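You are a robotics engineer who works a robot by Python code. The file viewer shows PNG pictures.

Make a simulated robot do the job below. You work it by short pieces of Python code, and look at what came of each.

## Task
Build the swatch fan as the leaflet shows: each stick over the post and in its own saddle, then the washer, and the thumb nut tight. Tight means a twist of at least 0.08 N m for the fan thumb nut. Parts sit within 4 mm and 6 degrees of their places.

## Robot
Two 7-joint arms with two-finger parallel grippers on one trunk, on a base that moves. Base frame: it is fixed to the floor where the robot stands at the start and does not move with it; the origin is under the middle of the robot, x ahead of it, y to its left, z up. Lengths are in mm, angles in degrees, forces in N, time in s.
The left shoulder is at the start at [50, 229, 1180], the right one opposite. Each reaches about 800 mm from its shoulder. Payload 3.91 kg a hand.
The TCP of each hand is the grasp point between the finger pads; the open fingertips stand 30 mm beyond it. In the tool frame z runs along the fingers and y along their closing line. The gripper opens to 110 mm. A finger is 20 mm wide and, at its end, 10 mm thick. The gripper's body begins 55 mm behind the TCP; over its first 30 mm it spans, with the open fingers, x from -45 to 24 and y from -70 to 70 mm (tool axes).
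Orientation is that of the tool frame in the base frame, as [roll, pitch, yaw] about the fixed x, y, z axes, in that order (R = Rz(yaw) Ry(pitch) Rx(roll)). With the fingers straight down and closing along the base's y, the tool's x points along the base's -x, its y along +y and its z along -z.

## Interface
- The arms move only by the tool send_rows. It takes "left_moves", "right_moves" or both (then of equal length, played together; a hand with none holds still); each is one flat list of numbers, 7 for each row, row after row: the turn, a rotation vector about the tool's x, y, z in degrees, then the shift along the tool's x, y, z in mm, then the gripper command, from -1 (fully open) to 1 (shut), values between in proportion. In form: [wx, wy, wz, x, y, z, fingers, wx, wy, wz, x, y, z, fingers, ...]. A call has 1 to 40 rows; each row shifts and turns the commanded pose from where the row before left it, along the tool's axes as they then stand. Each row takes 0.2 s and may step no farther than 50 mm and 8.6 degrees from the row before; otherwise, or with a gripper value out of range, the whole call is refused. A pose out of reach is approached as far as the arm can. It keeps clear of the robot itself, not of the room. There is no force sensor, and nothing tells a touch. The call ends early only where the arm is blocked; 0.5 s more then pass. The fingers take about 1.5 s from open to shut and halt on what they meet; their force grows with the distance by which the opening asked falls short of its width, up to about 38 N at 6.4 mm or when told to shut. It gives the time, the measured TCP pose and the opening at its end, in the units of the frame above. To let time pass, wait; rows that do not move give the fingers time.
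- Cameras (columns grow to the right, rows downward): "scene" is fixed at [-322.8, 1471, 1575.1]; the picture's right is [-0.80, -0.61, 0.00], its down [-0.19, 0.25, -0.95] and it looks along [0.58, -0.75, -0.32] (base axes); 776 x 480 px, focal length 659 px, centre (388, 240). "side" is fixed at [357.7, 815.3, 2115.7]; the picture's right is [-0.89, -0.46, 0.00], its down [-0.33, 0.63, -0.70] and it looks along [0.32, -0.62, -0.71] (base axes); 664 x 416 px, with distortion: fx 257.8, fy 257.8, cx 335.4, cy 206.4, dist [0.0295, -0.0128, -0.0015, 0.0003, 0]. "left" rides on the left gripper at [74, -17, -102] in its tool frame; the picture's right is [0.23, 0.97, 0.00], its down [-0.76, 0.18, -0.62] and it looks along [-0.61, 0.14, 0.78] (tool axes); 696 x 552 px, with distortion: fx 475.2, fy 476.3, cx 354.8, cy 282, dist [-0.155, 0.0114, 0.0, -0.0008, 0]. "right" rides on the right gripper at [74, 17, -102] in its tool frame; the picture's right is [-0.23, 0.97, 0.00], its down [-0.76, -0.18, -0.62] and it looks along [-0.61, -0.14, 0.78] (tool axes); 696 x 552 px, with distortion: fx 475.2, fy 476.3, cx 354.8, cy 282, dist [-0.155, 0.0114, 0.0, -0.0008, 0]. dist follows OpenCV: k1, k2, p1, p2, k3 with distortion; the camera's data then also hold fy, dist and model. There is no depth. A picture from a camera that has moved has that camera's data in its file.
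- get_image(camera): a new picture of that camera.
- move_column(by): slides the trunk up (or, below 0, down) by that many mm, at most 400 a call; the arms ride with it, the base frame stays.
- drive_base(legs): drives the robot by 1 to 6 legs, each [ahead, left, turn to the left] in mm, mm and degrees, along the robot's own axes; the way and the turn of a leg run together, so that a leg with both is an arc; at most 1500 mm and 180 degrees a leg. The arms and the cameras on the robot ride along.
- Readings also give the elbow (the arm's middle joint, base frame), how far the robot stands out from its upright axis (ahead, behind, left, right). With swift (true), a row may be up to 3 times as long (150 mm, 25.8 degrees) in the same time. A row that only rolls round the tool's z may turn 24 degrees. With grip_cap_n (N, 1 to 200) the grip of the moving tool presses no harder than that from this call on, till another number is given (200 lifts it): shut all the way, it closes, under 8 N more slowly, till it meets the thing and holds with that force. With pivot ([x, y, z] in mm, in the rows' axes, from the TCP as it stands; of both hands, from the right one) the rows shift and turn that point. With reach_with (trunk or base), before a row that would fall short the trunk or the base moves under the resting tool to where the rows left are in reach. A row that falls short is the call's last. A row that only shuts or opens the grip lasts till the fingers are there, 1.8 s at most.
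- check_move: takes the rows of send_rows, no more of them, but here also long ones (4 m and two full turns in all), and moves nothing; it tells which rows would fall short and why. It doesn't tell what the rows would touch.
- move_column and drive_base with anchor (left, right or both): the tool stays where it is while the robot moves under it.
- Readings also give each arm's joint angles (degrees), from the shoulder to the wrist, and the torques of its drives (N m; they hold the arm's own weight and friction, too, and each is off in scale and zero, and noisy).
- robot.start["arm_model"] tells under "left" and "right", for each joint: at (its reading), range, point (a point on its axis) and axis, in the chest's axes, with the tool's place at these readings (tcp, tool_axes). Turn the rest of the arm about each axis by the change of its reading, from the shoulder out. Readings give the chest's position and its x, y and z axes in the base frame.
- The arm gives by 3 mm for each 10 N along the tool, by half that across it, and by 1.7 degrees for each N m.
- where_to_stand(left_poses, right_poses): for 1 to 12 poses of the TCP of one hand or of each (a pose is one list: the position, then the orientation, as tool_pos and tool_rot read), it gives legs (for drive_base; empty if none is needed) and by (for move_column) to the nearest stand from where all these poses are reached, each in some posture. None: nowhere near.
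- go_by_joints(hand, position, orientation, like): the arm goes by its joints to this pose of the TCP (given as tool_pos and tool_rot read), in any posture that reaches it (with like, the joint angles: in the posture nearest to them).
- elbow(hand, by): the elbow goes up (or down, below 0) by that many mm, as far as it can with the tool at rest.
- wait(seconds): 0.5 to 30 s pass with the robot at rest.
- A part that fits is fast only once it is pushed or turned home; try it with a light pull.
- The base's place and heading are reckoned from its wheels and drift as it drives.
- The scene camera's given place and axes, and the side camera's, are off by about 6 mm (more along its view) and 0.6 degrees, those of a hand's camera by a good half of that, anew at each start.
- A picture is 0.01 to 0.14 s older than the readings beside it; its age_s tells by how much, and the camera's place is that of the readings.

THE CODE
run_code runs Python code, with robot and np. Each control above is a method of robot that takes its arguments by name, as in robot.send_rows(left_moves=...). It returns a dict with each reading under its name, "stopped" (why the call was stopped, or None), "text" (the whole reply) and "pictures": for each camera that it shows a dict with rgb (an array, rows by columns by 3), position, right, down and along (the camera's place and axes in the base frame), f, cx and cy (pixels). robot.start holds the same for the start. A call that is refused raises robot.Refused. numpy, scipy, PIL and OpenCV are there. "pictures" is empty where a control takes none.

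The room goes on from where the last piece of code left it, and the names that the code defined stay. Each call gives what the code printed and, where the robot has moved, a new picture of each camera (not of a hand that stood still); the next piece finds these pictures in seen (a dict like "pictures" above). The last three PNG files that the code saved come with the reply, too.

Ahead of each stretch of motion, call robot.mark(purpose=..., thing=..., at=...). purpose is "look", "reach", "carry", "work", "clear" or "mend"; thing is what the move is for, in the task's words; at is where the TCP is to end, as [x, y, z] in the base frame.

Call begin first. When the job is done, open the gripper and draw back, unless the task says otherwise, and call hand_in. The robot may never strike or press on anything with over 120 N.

Request:
begin()

```text
The code runs in /workdir/runs/start0.
clock: 0.0
left_tool_pos: [392.6, 405.4, 1095.5]
left_tool_rot: [180.0, 0.0, 180.0]
left_width: 109.7
left_joint angles: [-15.4, 118.2, 15.9, 105.8, 115.9, -81.6, 21.6]
left_joint torques: [7.78, 9.08, 4.81, -1.54, 0.02, 0.24, 0.01]
left_elbow: [106.0, 502.8, 1321.5]
right_tool_pos: [352.2, 8.0, 1081.3]
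right_tool_rot: [179.9, 0.0, 179.9]
right_width: 110.0
right_joint angles: [98.2, 14.9, -81.3, 107.1, -79.2, 97.9, -86.4]
right_joint torques: [12.51, 0.25, 6.32, -0.87, 0.07, -0.04, 0.01]
right_elbow: [350.0, -290.4, 1229.7]
trunk travel left (down, up): [-400.0, 103.0]
robot x, y, heading: [0.6, 1.5, 0.0]
stands out: [437.0, 295.0, 570.0, 343.0]
chest position: [-0.7, -1.2, 1178.9]
chest axes: [[1.0, 0.0, 0.0], [0.0, 1.0, 0.0], [0.0, 0.0, 1.0]]
at 0 s; pictures: scene, right, left, side
```

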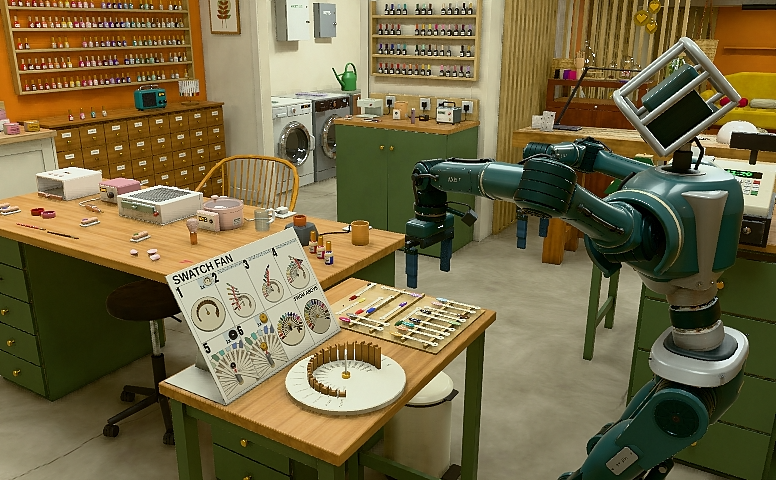

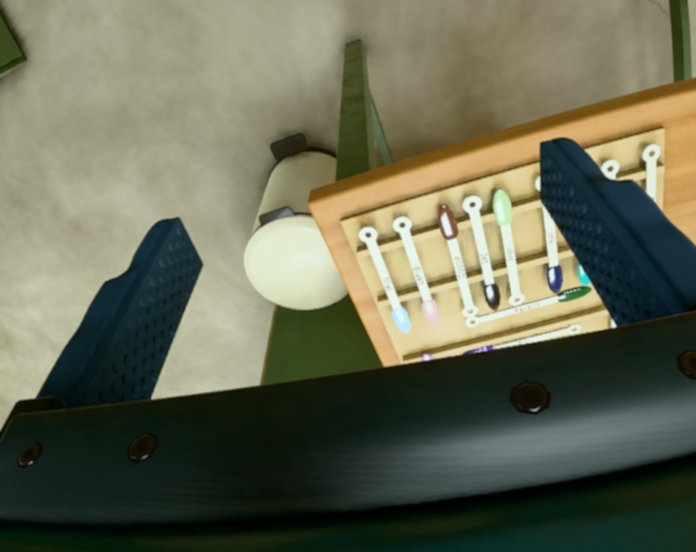

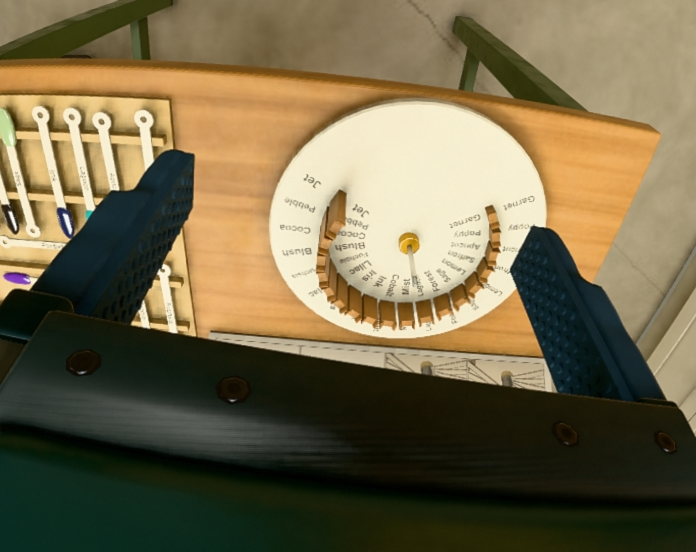

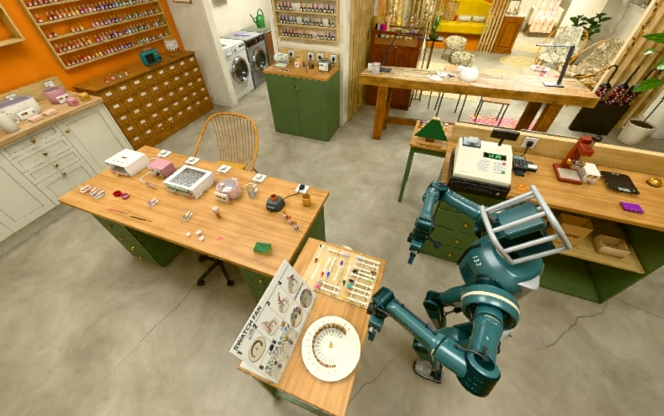

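```python
import numpy as np, cv2, json
from PIL import Image
S=robot.start
print(S.keys())
for k,v in S['pictures'].items():
    print(k,{a:(b if a!='rgb' else b.shape) for a,b in v.items()})
print(S['arm_model'])
def crop(pic,x0,y0,x1,y1,s,name):
    im=Image.fromarray(pic['rgb'][y0:y1,x0:x1]).resize((int((x1-x0)*s),int((y1-y0)*s)),Image.LANCZOS); im.save(name)
P=S['pictures']
crop(P['scene'],155,220,345,410,6,'a.png')
crop(P['scene'],270,270,500,430,5,'b.png')
crop(P['side'],220,230,400,400,6,'c.png')
```

```text
dict_keys(['stopped', 'text', 'clock', 'left_tool_pos', 'left_tool_rot', 'left_width', 'left_joint angles', 'left_joint torques', 'left_elbow', 'right_tool_pos', 'right_tool_rot', 'right_width', 'right_joint angles', 'right_joint torques', 'right_elbow', 'trunk travel left (down, up)', 'robot x, y, heading', 'stands out', 'chest position', 'chest axes', 'pictures', 'arm_model'])
scene {'position': array([-322.8, 1471. , 1575.1]), 'right': array([-0.7953, -0.6062,  0.    ]), 'down': array([-0.1916,  0.2514, -0.9487]), 'along': array([ 0.5751, -0.7545, -0.3161]), 'f': 659.4, 'cx': 388.0, 'cy': 240.0, 'age_s': 0.02, 'rgb': (480, 776, 3)}
right {'position': array([ 278.5,   24.6, 1182.4]), 'right': array([0.2279, 0.9737, 0.0017]), 'down': array([ 0.7624, -0.1797,  0.6216]), 'along': array([ 0.6055, -0.1404, -0.7833]), 'f': 475.2, 'cx': 354.8, 'cy': 282.0, 'fy': 476.3, 'dist': array([-0.155 ,  0.0114,  0.    , -0.0008,  0.    ]), 'model': 'radial', 'age_s': 0.036, 'rgb': (552, 696, 3)}
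left {'position': array([ 319.9,  390.8, 1197.9]), 'right': array([-2.294e-01,  9.734e-01,  5.000e-04]), 'down': array([0.7614, 0.1791, 0.623 ]), 'along': array([ 0.6064,  0.1433, -0.7822]), 'f': 475.2, 'cx': 354.8, 'cy': 282.0, 'fy': 476.3, 'dist': array([-0.155 ,  0.0114,  0.    , -0.0008,  0.    ]), 'model': 'radial', 'age_s': 0.045, 'rgb': (552, 696, 3)}
side {'position': array([ 357.7,  815.3, 2115.7]), 'right': array([-0.8877, -0.4605,  0.    ]), 'down': array([-0.3291,  0.6343, -0.6996]), 'along': array([ 0.3221, -0.621 , -0.7146]), 'f': 257.8, 'cx': 335.4, 'cy': 206.4, 'fy': 257.8, 'dist': array([ 0.0295, -0.0128, -0.0015,  0.0003,  0.    ]), 'model': 'radial', 'age_s': 0.021, 'rgb': (416, 664, 3)}
{'left': {'at': [-15.39, 118.21, 15.91, 105.8, 115.91, -81.62, 21.64], 'range': [[-66.0, 170.0], [-23.0, 147.0], [-147.0, 147.0], [2.0, 144.0], [-164.0, 164.0], [-115.0, 115.0], [-172.0, 172.0]], 'point': [[50.0, 164.6, 0.0], [50.0, 229.0, 0.0], [61.7, 311.0, 42.4], [108.7, 499.6, 140.8], [204.8, 480.9, 135.5], [392.4, 406.5, 105.8], [392.5, 406.5, 50.8]], 'axis': [[0.0, -1.0, 0.0], [0.9641, 0.0, -0.2654], [-0.1254, -0.8813, -0.4557], [0.0394, 0.4545, -0.8899], [-0.9197, 0.3646, 0.1455], [-0.3685, -0.9296, -0.0001], [-0.0003, 0.0, 1.0]], 'slides': [False, False, False, False, False, False, False], 'tcp': [392.5, 406.5, -84.2], 'tool_axes': [[-1.0, -0.0003, -0.0003], [-0.0003, 1.0, 0.0], [0.0003, 0.0, -1.0]]}, 'right': {'at': [98.17, 14.9, -81.28, 107.1, -79.19, 97.87, -86.41], 'range': [[-66.0, 170.0], [-23.0, 147.0], [-147.0, 147.0], [2.0, 144.0], [-164.0, 164.0], [-115.0, 115.0], [-172.0, 172.0]], 'point': [[50.0, -164.6, 0.0], [50.0, -229.0, 0.0], [139.0, -252.9, 12.8], [351.1, -289.6, 46.3], [364.9, -194.0, 63.2], [352.3, 7.7, 91.3], [352.4, 7.7, 36.3]], 'axis': [[0.0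, -1.0, 0.0], [0.1421, 0.0, -0.9899], [0.9566, -0.2571, 0.1373], [-0.179, -0.1465, 0.9729], [-0.0614, 0.9886, 0.1376], [-0.9981, -0.062, -0.0002], [0.0002, 0.0006, -1.0]], 'slides': [False, False, False, False, False, False, False], 'tcp': [352.4, 7.8, -98.7], 'tool_axes': [[-1.0, 0.0007, -0.0002], [0.0007, 1.0, 0.0006], [0.0002, 0.0006, -1.0]]}}
at 0 s; pictures: a.png, b.png, c.png
```

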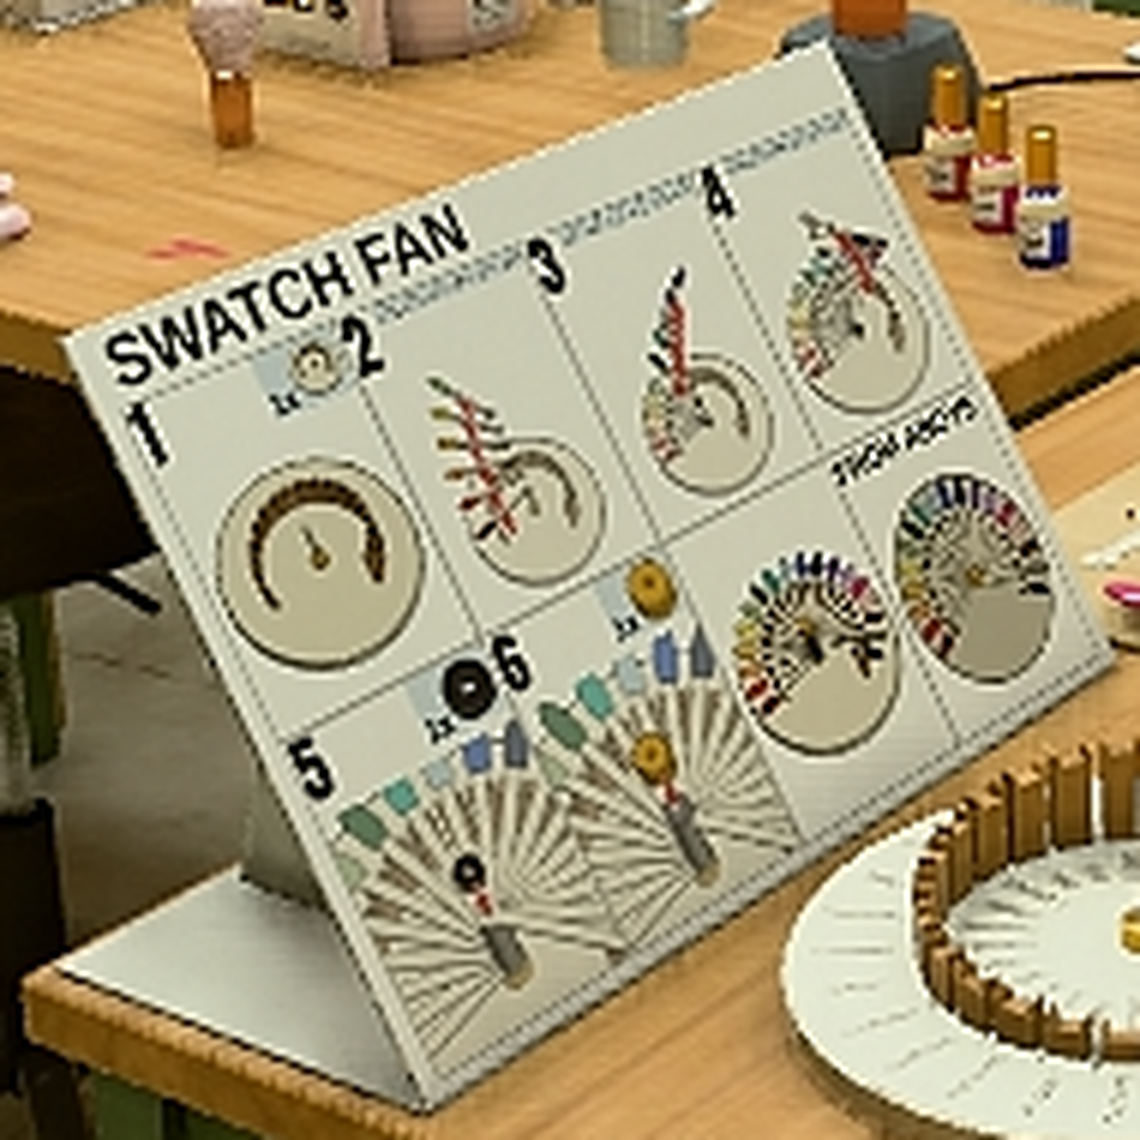

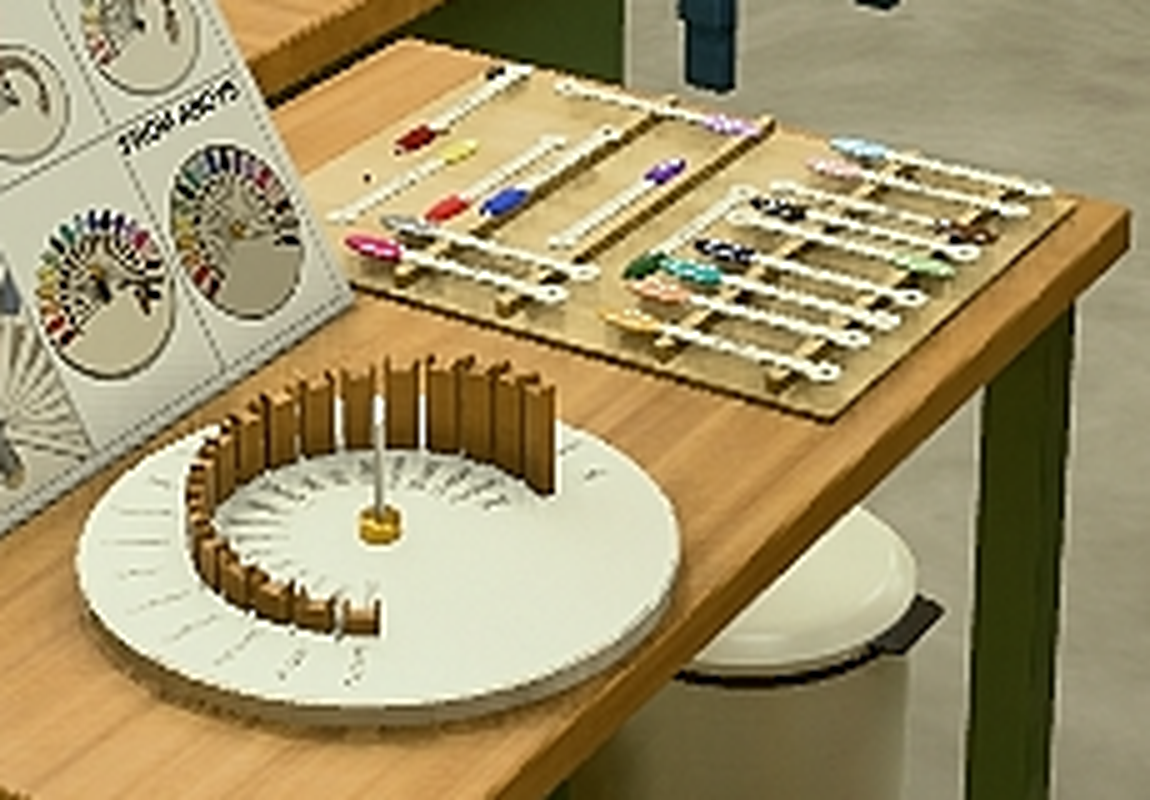

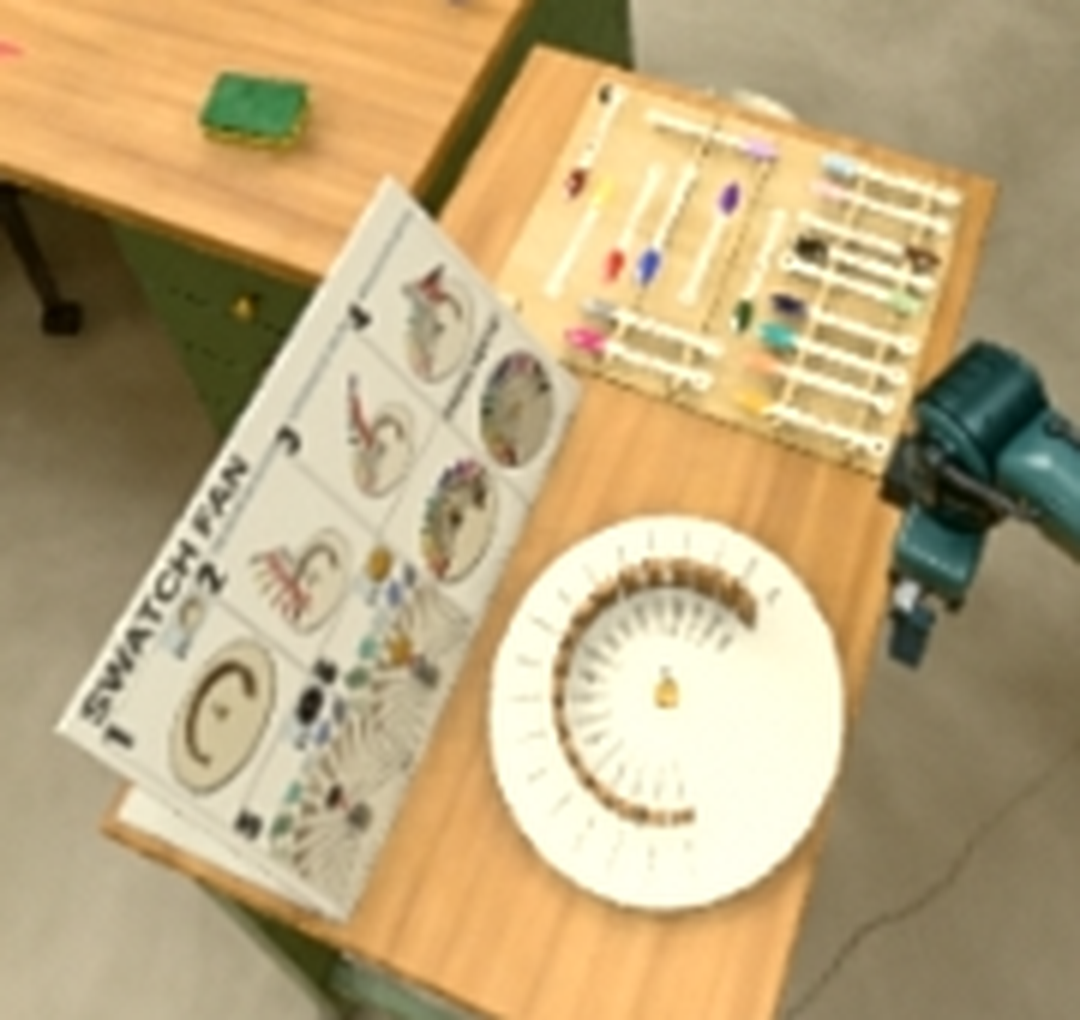

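```python
def crop(pic,x0,y0,x1,y1,s,name,rot=0):
    im=Image.fromarray(pic['rgb'][y0:y1,x0:x1]).resize((int((x1-x0)*s),int((y1-y0)*s)),Image.BICUBIC)
    if rot: im=im.rotate(rot,expand=True)
    im.save(name)
crop(P['left'],260,90,560,360,4,'a.png',180)
crop(P['right'],330,110,690,370,3.5,'b.png',180)
crop(P['left'],0,80,220,350,4,'c.png',180)
```

```text
at 0 s; pictures: a.png, b.png, c.png
```

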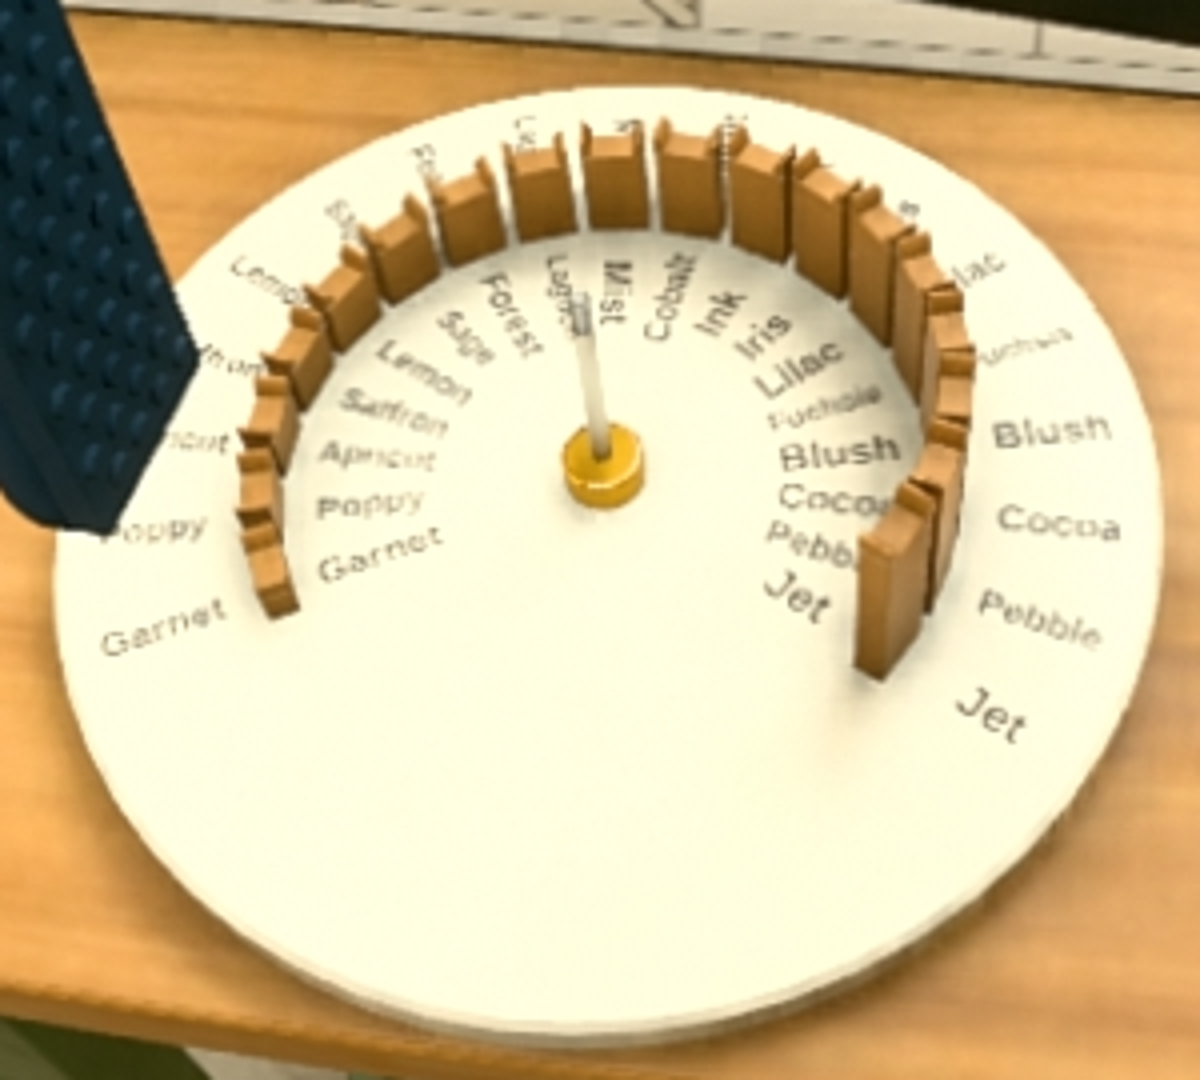

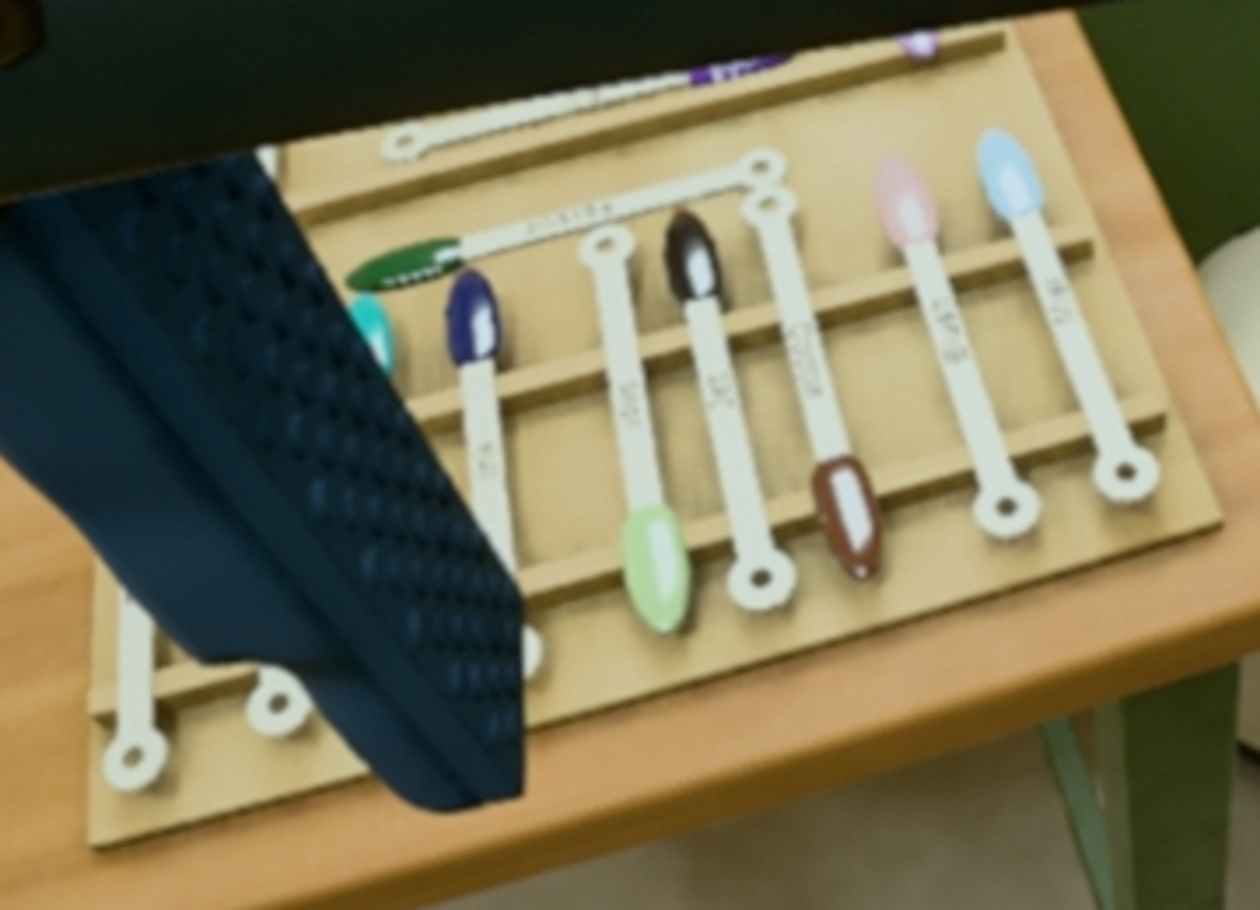

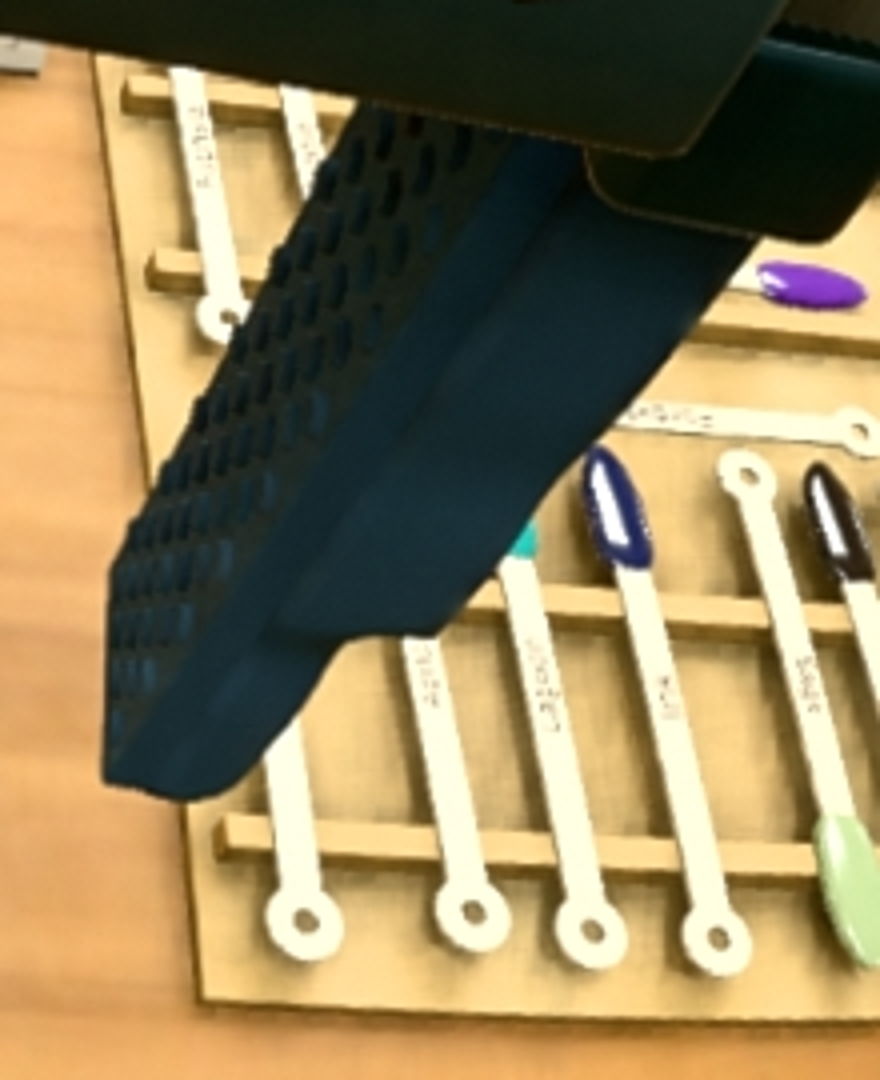

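```python
from scipy.spatial.transform import Rotation as Rot
from scipy.optimize import least_squares
np.set_printoptions(precision=2,suppress=True,linewidth=160)
def KD(p):
    K=np.array([[p['f'],0,p['cx']],[0,p.get('fy',p['f']),p['cy']],[0,0,1.]])
    return K,np.array(p.get('dist',np.zeros(5)),float)
def Rcam(p):
    M=np.array([p['right'],p['down'],p['along']],float)
    U,s,Vt=np.linalg.svd(M); return U@Vt
def proj(p,X):
    X=np.atleast_2d(np.array(X,float)); K,D=KD(p)
    c=(X-p['position'])@Rcam(p).T
    x=c[:,0]/c[:,2]; y=c[:,1]/c[:,2]; r2=x*x+y*y
    f=1+D[0]*r2+D[1]*r2*r2+D[4]*r2**3
    xd=x*f+2*D[2]*x*y+D[3]*(r2+2*x*x); yd=y*f+D[2]*(r2+2*y*y)+2*D[3]*x*y
    return np.c_[K[0,0]*xd+K[0,2],K[1,1]*yd+K[1,2]]
def ray(p,uv):
    K,D=KD(p); uv=np.atleast_2d(np.array(uv,float))
    n=cv2.undistortPointsIter(uv.reshape(-1,1,2),K,D,None,None,(cv2.TERM_CRITERIA_COUNT|cv2.TERM_CRITERIA_EPS,50,1e-9)).reshape(-1,2)
    d=np.c_[n,np.ones(len(n))]@Rcam(p); return d/np.linalg.norm(d,axis=1)[:,None]
def onz(p,uv,z):
    d=ray(p,uv); t=(z-p['position'][2])/d[:,2]; return p['position']+d*t[:,None]
def tri(obs):
    A=np.zeros((3,3)); b=np.zeros(3)
    for p,uv in obs:
        d=ray(p,uv)[0]; M=np.eye(3)-np.outer(d,d); A+=M; b+=M@p['position']
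    X=np.linalg.solve(A,b); return X,[proj(p,X)[0]-uv for p,uv in obs]
# collar top
L=P['left'];R=P['right'];SC=P['scene'];SD=P['side']
def unL(x,y): return (560-x/4-0.5,360-y/4-0.5)
def unR(x,y): return (690-x/3.5-0.5,370-y/3.5-0.5)
def unL2(x,y): return (220-x/4-0.5,350-y/4-0.5)
def unS(x,y): return (270+x/5-0.5,270+y/5-0.5)
def unD(x,y): return (220+x/6-0.5,230+y/6-0.5)
print('collar',tri([(L,unL(602,457)),(SC,unS(380,517)),(SD,unD(666,688))]))
print('post top',tri([(L,unL(579,297)),(SC,unS(379,395))]))
print('saffron hole',tri([(L,unL2(305,920)),(R,unR(133,757))]))
print('apricot hole',tri([(L,unL2(473,912)),(R,unR(278,704))]))
print('sage hole',tri([(L,unL2(747,476)),(R,unR(606,244))]))
print('forest hole',tri([(L,unL2(859,431)),(R,unR(761,167))]))
print('tray corner',tri([(L,unL2(200,1000)),(R,unR(92,846))]),tri([(L,unL2(200,1000)),(R,unR(92,846)),(SC,unS(832,415))]))
def ortho(p,x0,x1,y0,y1,z,s,name=None):
    # image up = +x, left = +y
    xs=np.arange(x1,x0,-1/s); ys=np.arange(y1,y0,-1/s)
    X,Y=np.meshgrid(xs,ys,indexing='ij')
    uv=proj(p,np.c_[X.ravel(),Y.ravel(),np.full(X.size,z)]).reshape(X.shape+(2,)).astype(np.float32)
    im=cv2.remap(p['rgb'],uv[...,0],uv[...,1],cv2.INTER_CUBIC)
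    if name: Image.fromarray(im).save(name)
    return im
```

```text
collar (array([548.16, 492.74, 830.33]), [array([-4.  , -3.08]), array([-2.07, -1.53]), array([0.4 , 0.96])])
post top (array([543.64, 494.12, 892.54]), [array([-0.2 , -4.95]), array([-1.33, -1.29])])
saffron hole (array([486.68, 246.22, 811.46]), [array([ 0.6 , -2.23]), array([0.05, 2.22])])
apricot hole (array([495.48, 207.6 , 810.37]), [array([ 0.6 , -2.29]), array([0.08, 2.31])])
sage hole (array([632.6 , 118.88, 806.67]), [array([ 0.19, -0.57]), array([0.05, 0.59])])
forest hole (array([665.28,  71.02, 794.7 ]), [array([ 0.19, -0.58]), array([0.05, 0.6 ])])
tray corner (array([470.68, 264.05, 797.09]), [array([ 0.52, -1.95]), array([0.01, 1.93])]) (array([463.42, 260.27, 806.08]), [array([-6.99, -7.77]), array([ 2.13, -1.3 ]), array([-3.36,  0.03])])
at 0 s; pictures: none, as the robot has not moved
```

```python
a=ortho(SD,400,950,-100,750,805,1.3); b=ortho(SC,400,950,-100,750,805,1.3)
Image.fromarray(np.vstack([a,b])).save('a.png')
a=ortho(L,400,950,-100,750,810,1.3); b=ortho(R,400,950,-100,750,805,1.3)
Image.fromarray(np.vstack([a,b])).save('b.png')
crop(SC,325,275,485,360,8,'c.png')
```

```text
at 0 s; pictures: a.png, b.png, c.png
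```

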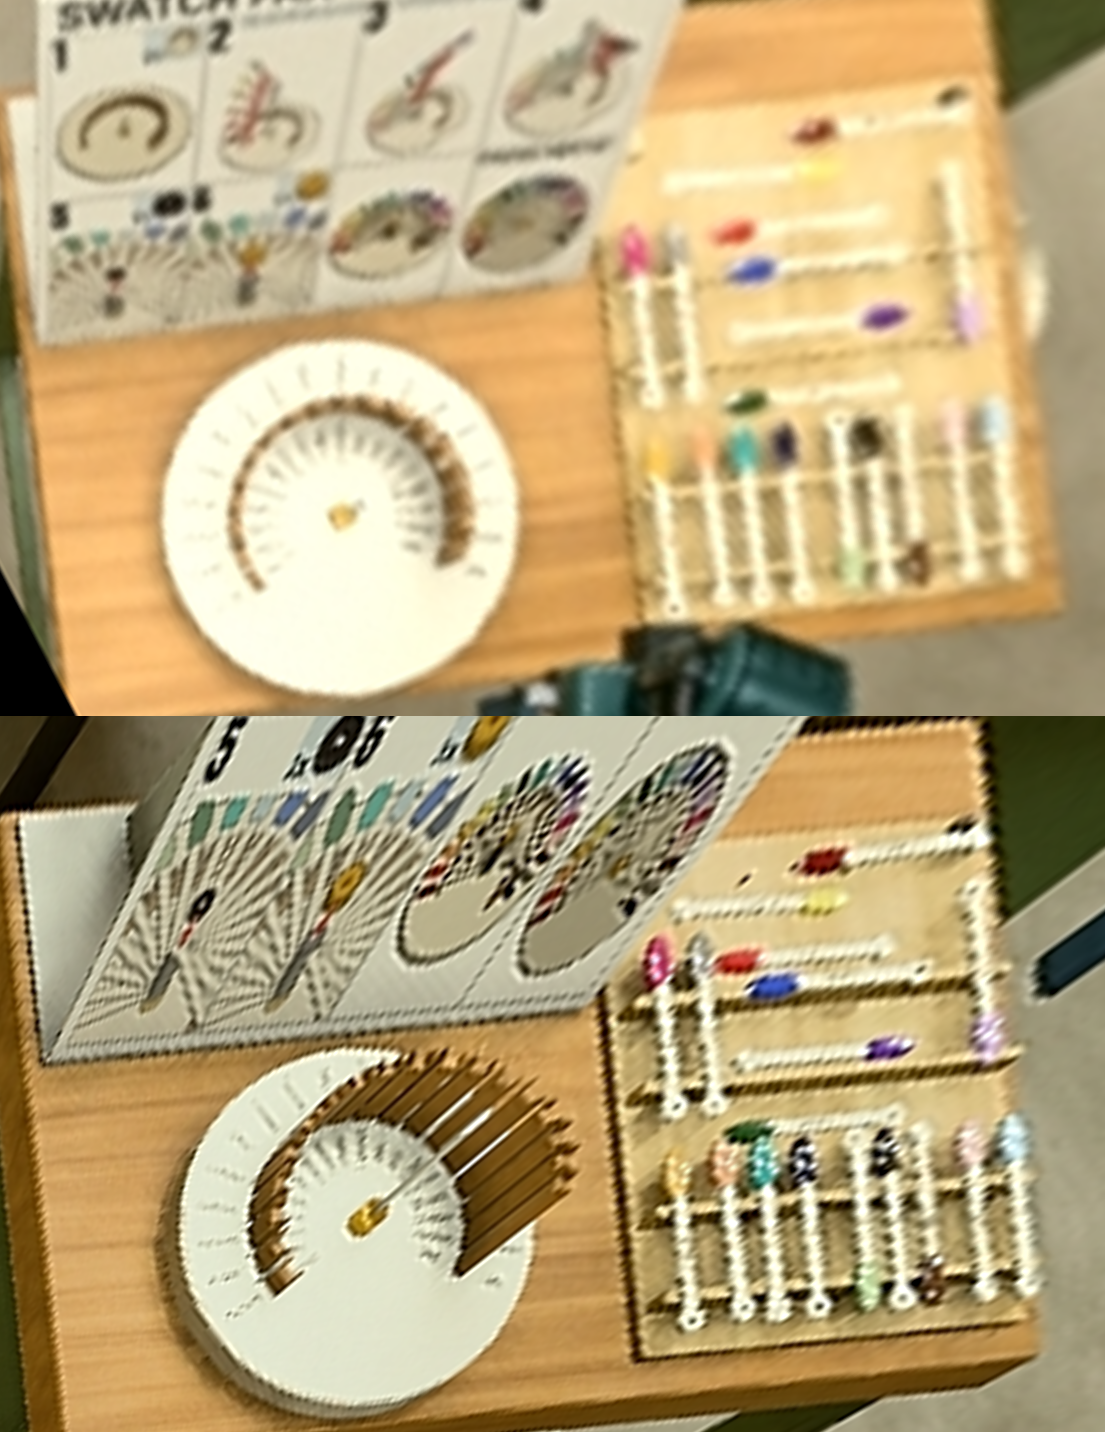

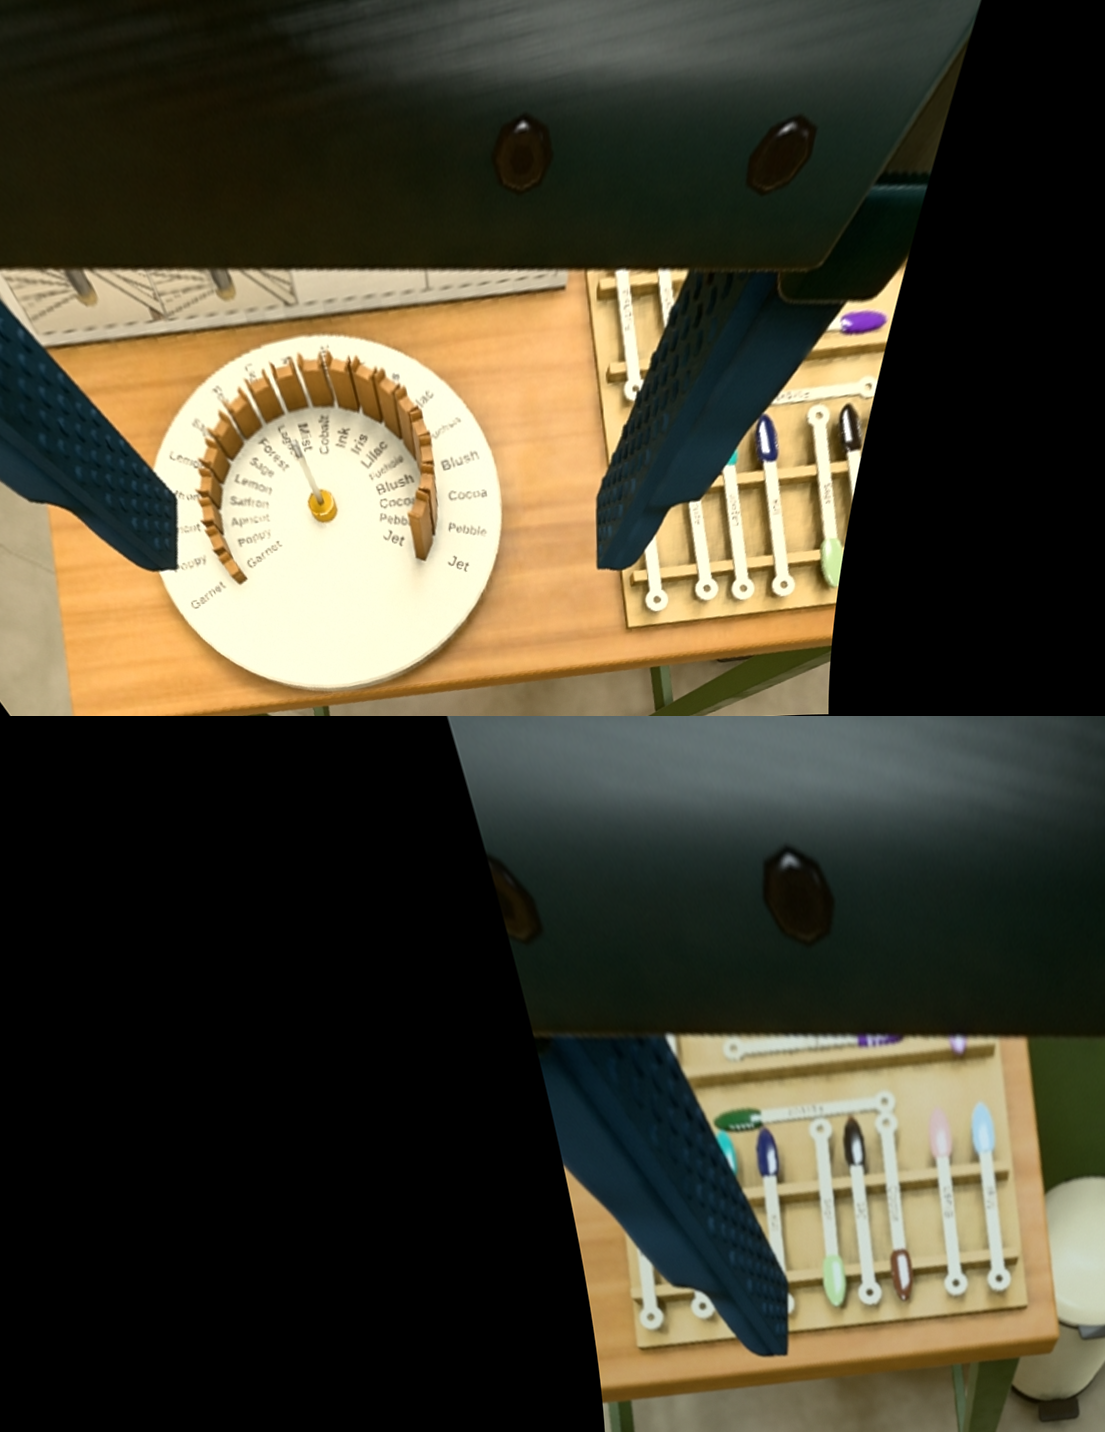

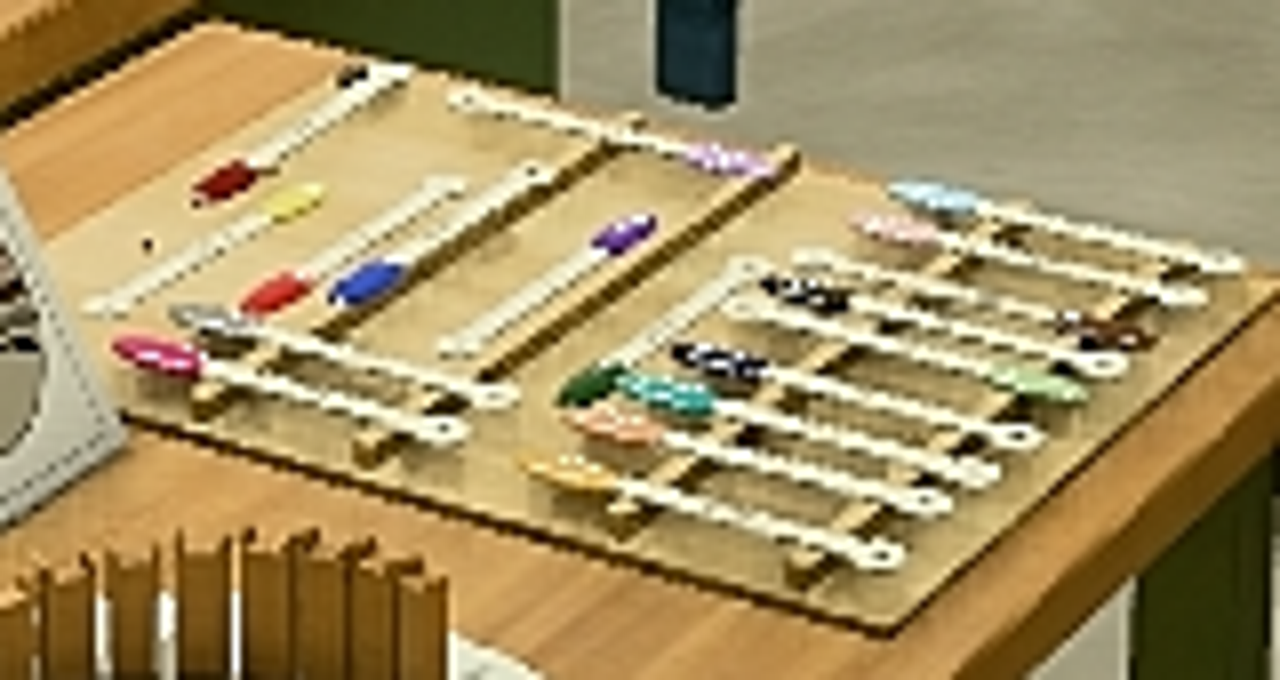

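```python
crop(SC,330,280,776,480,2.8,'a.png')
crop(SD,280,200,560,416,4.5,'b.png')
def pose(x,y,z,yaw): return [x,y,z,180,0,((yaw+180)%360)-180]
ps=[pose(868,65,835,277),pose(875,18,835,200),pose(835,262,835,180),pose(810,190,835,95),pose(560,-20,845,185),pose(590,100,845,5),pose(780,10,845,5),pose(519,529,865,307),pose(591,493,930,180),pose(527,452,930,65)]
r=robot.where_to_stand(left_poses=ps); print(r['text'])
print(robot.where_to_stand(right_poses=ps)['text'])
for nm,uv in [('leg near right foot',(352,42))]:
    print(nm,onz(R,uv,0))
print('L legs',onz(L,(463,20),0),onz(L,(160,0),0))
print('bin',onz(R,(290,140),20),onz(R,(300,262),400),onz(SC,(428,385),400),tri([(R,(298,262)),(SC,(425,388))]))
print('table corners',onz(R,(310,192),800),onz(L,(660,132),800),onz(SC,(496,312),800),onz(SC,(340,464),800),onz(SC,(160,383),800),onz(SC,(350,278),800))
```

```text
legs: [[225.0, 150.0, 0.0], [0.0, 0.0, -60.0]]
by: 0.0
legs: [[225.0, 300.0, 0.0], [0.0, 0.0, 30.0]]
by: 0.0
leg near right foot [[494.86 -30.43   0.  ]]
L legs [[429.23 677.69   0.  ]] [[534.73 -24.9    0.  ]]
bin [[ 688.34 -239.53   20.  ]] [[ 807.18 -212.48  400.  ]] [[ 762.76 -177.28  400.  ]] (array([ 824.7 , -232.68,  348.96]), [array([-2.43, -5.81]), array([-3.04, -2.42])])
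table corners [[464.6  -59.62 800.  ]] [[391.36 698.15 800.  ]] [[460.13 -55.13 800.  ]] [[366.74 712.16 800.  ]] [[878.16 742.6  800.  ]] [[952.2  -3.  800. ]]
at 0 s; pictures: scene, side, a.png, b.png
```

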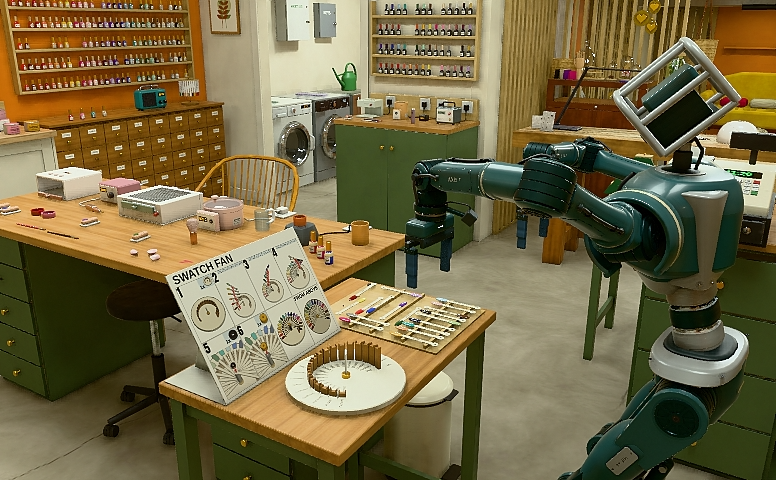

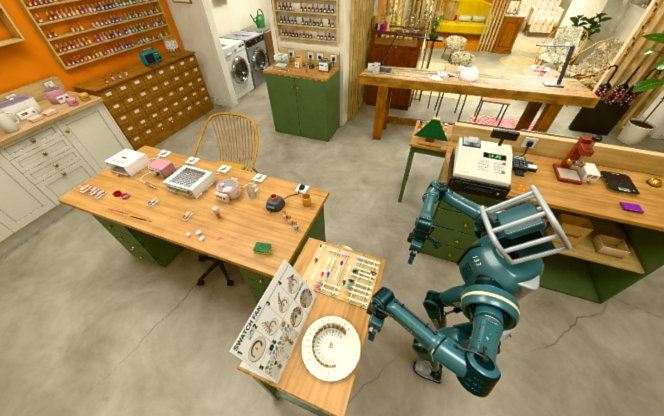

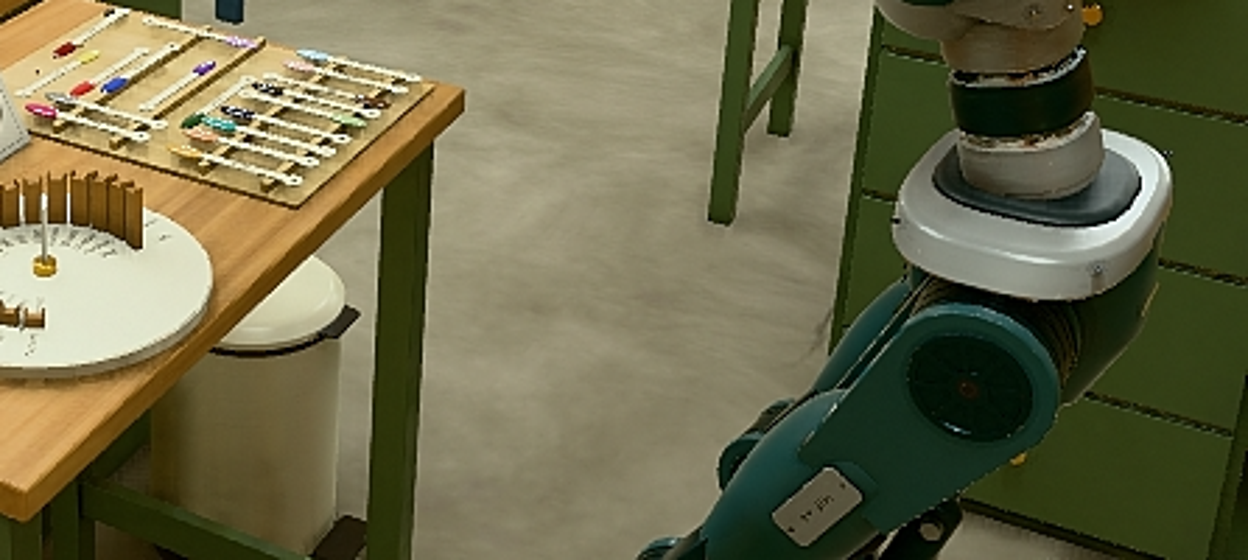

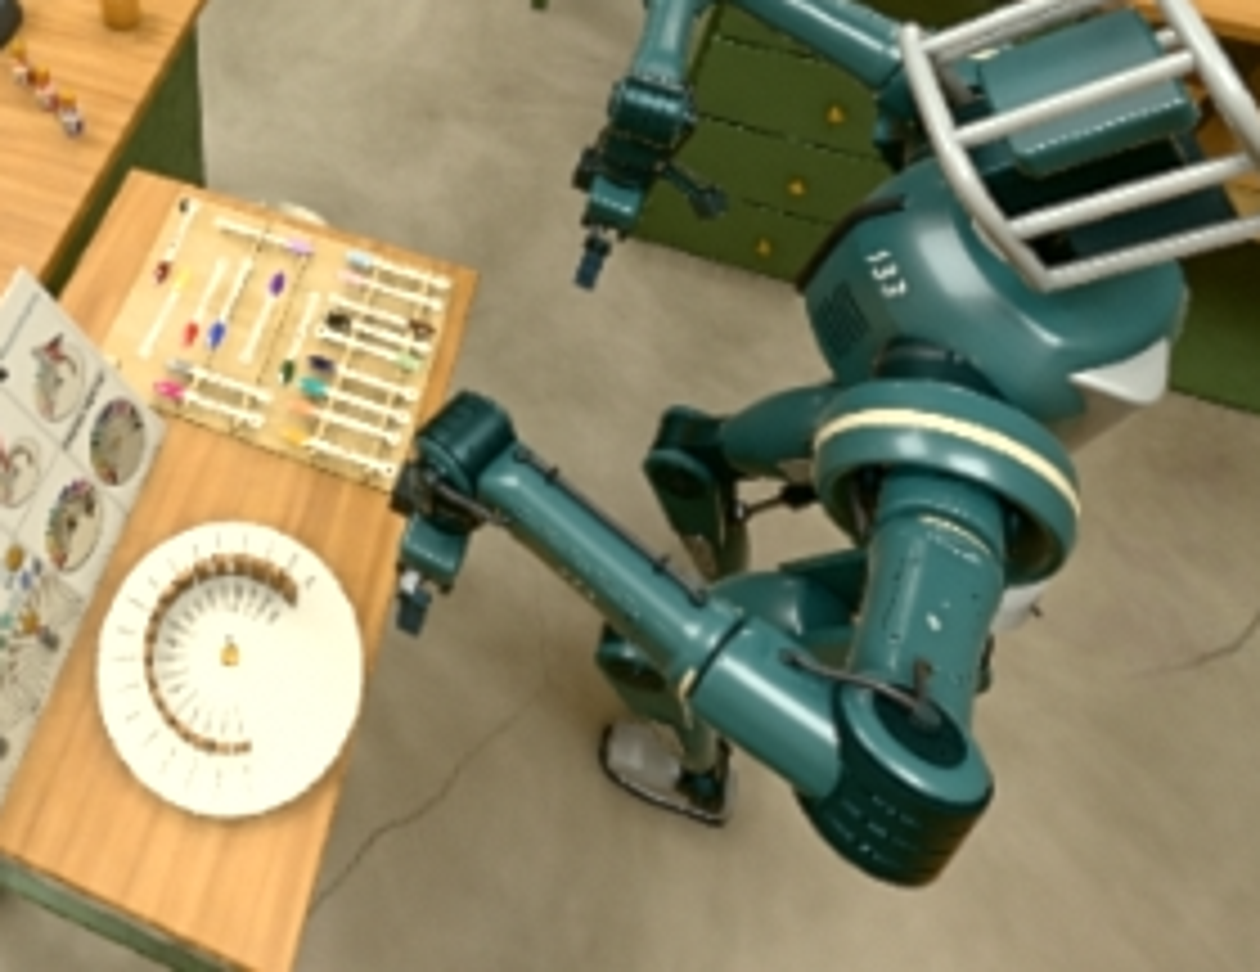

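```python
print('leaflet TR',tri([(SC,(155+828/6,220+40/6)),(SD,unD(388,177))]))
print('leaflet TL',tri([(SC,(155+62/6,220+337/6)),(SD,unD(57,727))]))
print('leaflet BR',tri([(SC,(155+1112/6,220+662/6)),(SD,unD(583,380))]))
print('leaflet BL',tri([(SC,(155+425/6,220+1105/6)),(SD,unD(347,920))]))
def unD2(x,y): return (280+x/4.5,200+y/4.5)
for z in (350,450): print('knee R',onz(SD,unD2(648,450),z),'knee L',onz(SD,unD2(598,655),z))
print('foot L',onz(SD,unD2(603,735),20),onz(SD,unD2(725,820),20))
print('pelvis',onz(SC,(650,360),800),onz(SC,(650,360),850),onz(SC,(745,345),850))
AM=S['arm_model']
def fk(q,side='left',full=False):
    m=AM[side]; Rm=np.eye(3); t=np.zeros(3); pts=[];axs=[]
    for i in range(7):
        a=np.array(m['axis'][i]);a=a/np.linalg.norm(a); p=np.array(m['point'][i])
        pts.append(Rm@p+t); axs.append(Rm@a)
        Ri=Rot.from_rotvec(a*np.radians(q[i]-m['at'][i])).as_matrix()
        t=t+Rm@(p-Ri@p); Rm=Rm@Ri
    T=Rm@np.array(m['tcp'])+t; A=Rm@np.array(m['tool_axes']).T
    return (T,A,np.array(pts),np.array(axs)) if full else (T,A)
def Rdown(yaw): return Rot.from_euler('xyz',[180,0,yaw],degrees=True).as_matrix()
def ik(T,A,q0,side='left',it=80):
    q=np.array(q0,float); rg=np.array(AM[side]['range']); mid=rg.mean(1); hw=(rg[:,1]-rg[:,0])/2
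    for k in range(it):
        t,a,pts,axs=fk(q,side,True)
        e=np.r_[(T-t)/300,Rot.from_matrix(A@a.T).as_rotvec()]
        J=np.vstack([np.cross(axs,t-pts).T/300,axs.T])
        Jp=J.T@np.linalg.inv(J@J.T+1e-3*np.eye(6))
        u=(q-mid)/hw; g=-0.15*u**5*(k<it-15)
        dq=Jp@e+(np.eye(7)-Jp@J)@g
        n=np.abs(dq).max(); dq*=min(1,0.25/max(n,1e-9))
        q=np.clip(q+np.degrees(dq),rg[:,0],rg[:,1])
    t,a=fk(q,side); return q,np.linalg.norm(T-t),np.degrees(Rot.from_matrix(A@a.T).magnitude())
names='Garnet Poppy Apricot Saffron Lemon Sage Forest Lagoon Mist Cobalt Ink Iris Lilac Fuchsia Blush Cocoa Pebble Jet'.split()
picks=dict(Garnet=(869,66,277),Poppy=(790,125,277),Apricot=(540,210,185),Saffron=(533,250,185),Lemon=(822,198,95),Sage=(588,114,5),Forest=(660,116,277),Lagoon=(540,182,185),Mist=(563,-15,185),Cobalt=(760,112,277),Ink=(543,150,185),Iris=(708,150,95),Lilac=(785,22,5),Fuchsia=(698,265,185),Blush=(560,18,185),Cocoa=(593,66,5),Pebble=(702,232,185),Jet=(552,86,185),washer=(886,26,150),nut=(845,277,180))
def test(bx,by,h,dz,side='left',verbose=False):
    Rz=Rot.from_euler('z',h,degrees=True).as_matrix(); c=np.array([bx,by,1180+dz]); rg=np.array(AM[side]['range']); out=[]
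    tg=[(n,(x,y,832),yw) for n,(x,y,yw) in picks.items()]
    for i in (0,4,8,13,17):
        yw=307-14.2*i; tg.append(('pl%d'%i,(546-45*np.cos(np.radians(yw)),493-45*np.sin(np.radians(yw)),930),yw))
    tg.append(('pl0low',(519,529,860),307))
    for n,T,yw in tg:
        best=None
        for q7 in (-100,100):
            q0=np.array(AM[side]['at']); q0[6]=q7
            q,e,er=ik(Rz.T@(np.array(T)-c),Rz.T@Rdown(yw),q0,side,50)
            mg=np.minimum(q-rg[:,0],rg[:,1]-q).min()
            sc=(e>2 or er>1,-mg)
            if best is None or sc<best[0]: best=(sc,q,e,mg)
        out.append((n,best[1],best[2],best[3]))
        if verbose: print(n,best[1].round(),round(best[2],1),round(best[3]))
    return out
test(220,130,-30,0,verbose=True);
```

```text
leaflet TR (array([ 880.88,  317.07, 1062.73]), [array([-3.54,  0.09]), array([ 1.92, -0.5 ])])
leaflet TL (array([ 831.43,  734.72, 1067.7 ]), [array([-2.73, -0.27]), array([ 1.6, -0.6])])
leaflet BR (array([740.21, 290.38, 794.64]), [array([-1.24,  0.13]), array([ 0.59, -0.18])])
leaflet BL (array([683.25, 717.63, 807.55]), [array([-0.79,  0.02]), array([ 0.38, -0.16])])
knee R [[ 174.98 -186.9   350.  ]] knee L [[164.96 137.62 350.  ]]
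knee R [[ 185.33 -130.15  450.  ]] knee L [[175.88 176.   450.  ]]
foot L [[ 91.05 120.43  20.  ]] [[-100.87  145.47   20.  ]]
pelvis [[ 32.83 -34.98 800.  ]] [[  9.89  62.16 850.  ]] [[-145.82 -147.34  850.  ]]
Garnet [ -66.  146.   54.   66.  116.  -59. -172.] 227.1 0
Poppy [ -66.  140.   41.   88.  107.  -48. -172.] 112.5 0
Apricot [-66. 143.  18. 140.  48. -41. 146.] 14.2 0
Saffron [-66. 130.  13. 144.  43. -46. 138.] 7.7 0
Lemon [-66. 144.  19.  83. 126. -39. -37.] 37.0 0
Sage [-66. 147.  33. 124.  75. -42. -51.] 49.1 0
Forest [ -66.  147.   30.  112.   90.  -38. -161.] 31.8 0
Lagoon [-66. 147.  22. 138.  53. -41. 148.] 24.0 0
Mist [-62. 147.  12. 118. 162.   3.  82.] 158.8 0
Cobalt [ -66.  144.   36.   93.  106.  -45. -172.] 85.4 0
Ink [-66. 147.  29. 135.  61. -43. 144.] 44.1 0
Iris [-66. 146.  24. 107.  99. -35.   1.] 9.1 0
Lilac [ -66.  147.   38.   78.  118.  -47. -105.] 148.7 0
Fuchsia [-57. 126.  11. 116.  87. -37.  84.] 0.0 9
Blush [-61. 147.  11. 121. 164.   6.  74.] 130.2 0
Cocoa [-66. 147.  40. 118.  81. -44. -54.] 86.2 0
Pebble [-61. 131.  16. 114.  89. -36.  87.] 0.0 5
Jet [-66. 147.  39. 126.  72. -46. 138.] 85.0 0
washer [-66. 147.  35.  55. 134. -52.  18.] 219.5 0
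nut [-66. 134.  17.  80. 127. -41.  36.] 25.1 0
pl0 [ 25. 143. -94. 135. 106. -24. 136.] 0.0 4
pl4 [ 42. 138. -92. 128. 100. -42.  85.] 0.0 9
pl8 [ 43. 133. -86. 129.  96. -47.  38.] 0.0 14
pl13 [ 41. 132. -83. 139.  88. -46. -18.] 0.0 5
pl17 [ 35. 139. -87. 144.  83. -37. -73.] 12.0 0
pl0low [  -1.  127.  -87.  130.   19.   -3. -131.] 0.0 14
at 0 s; pictures: none, as the robot has not moved
```

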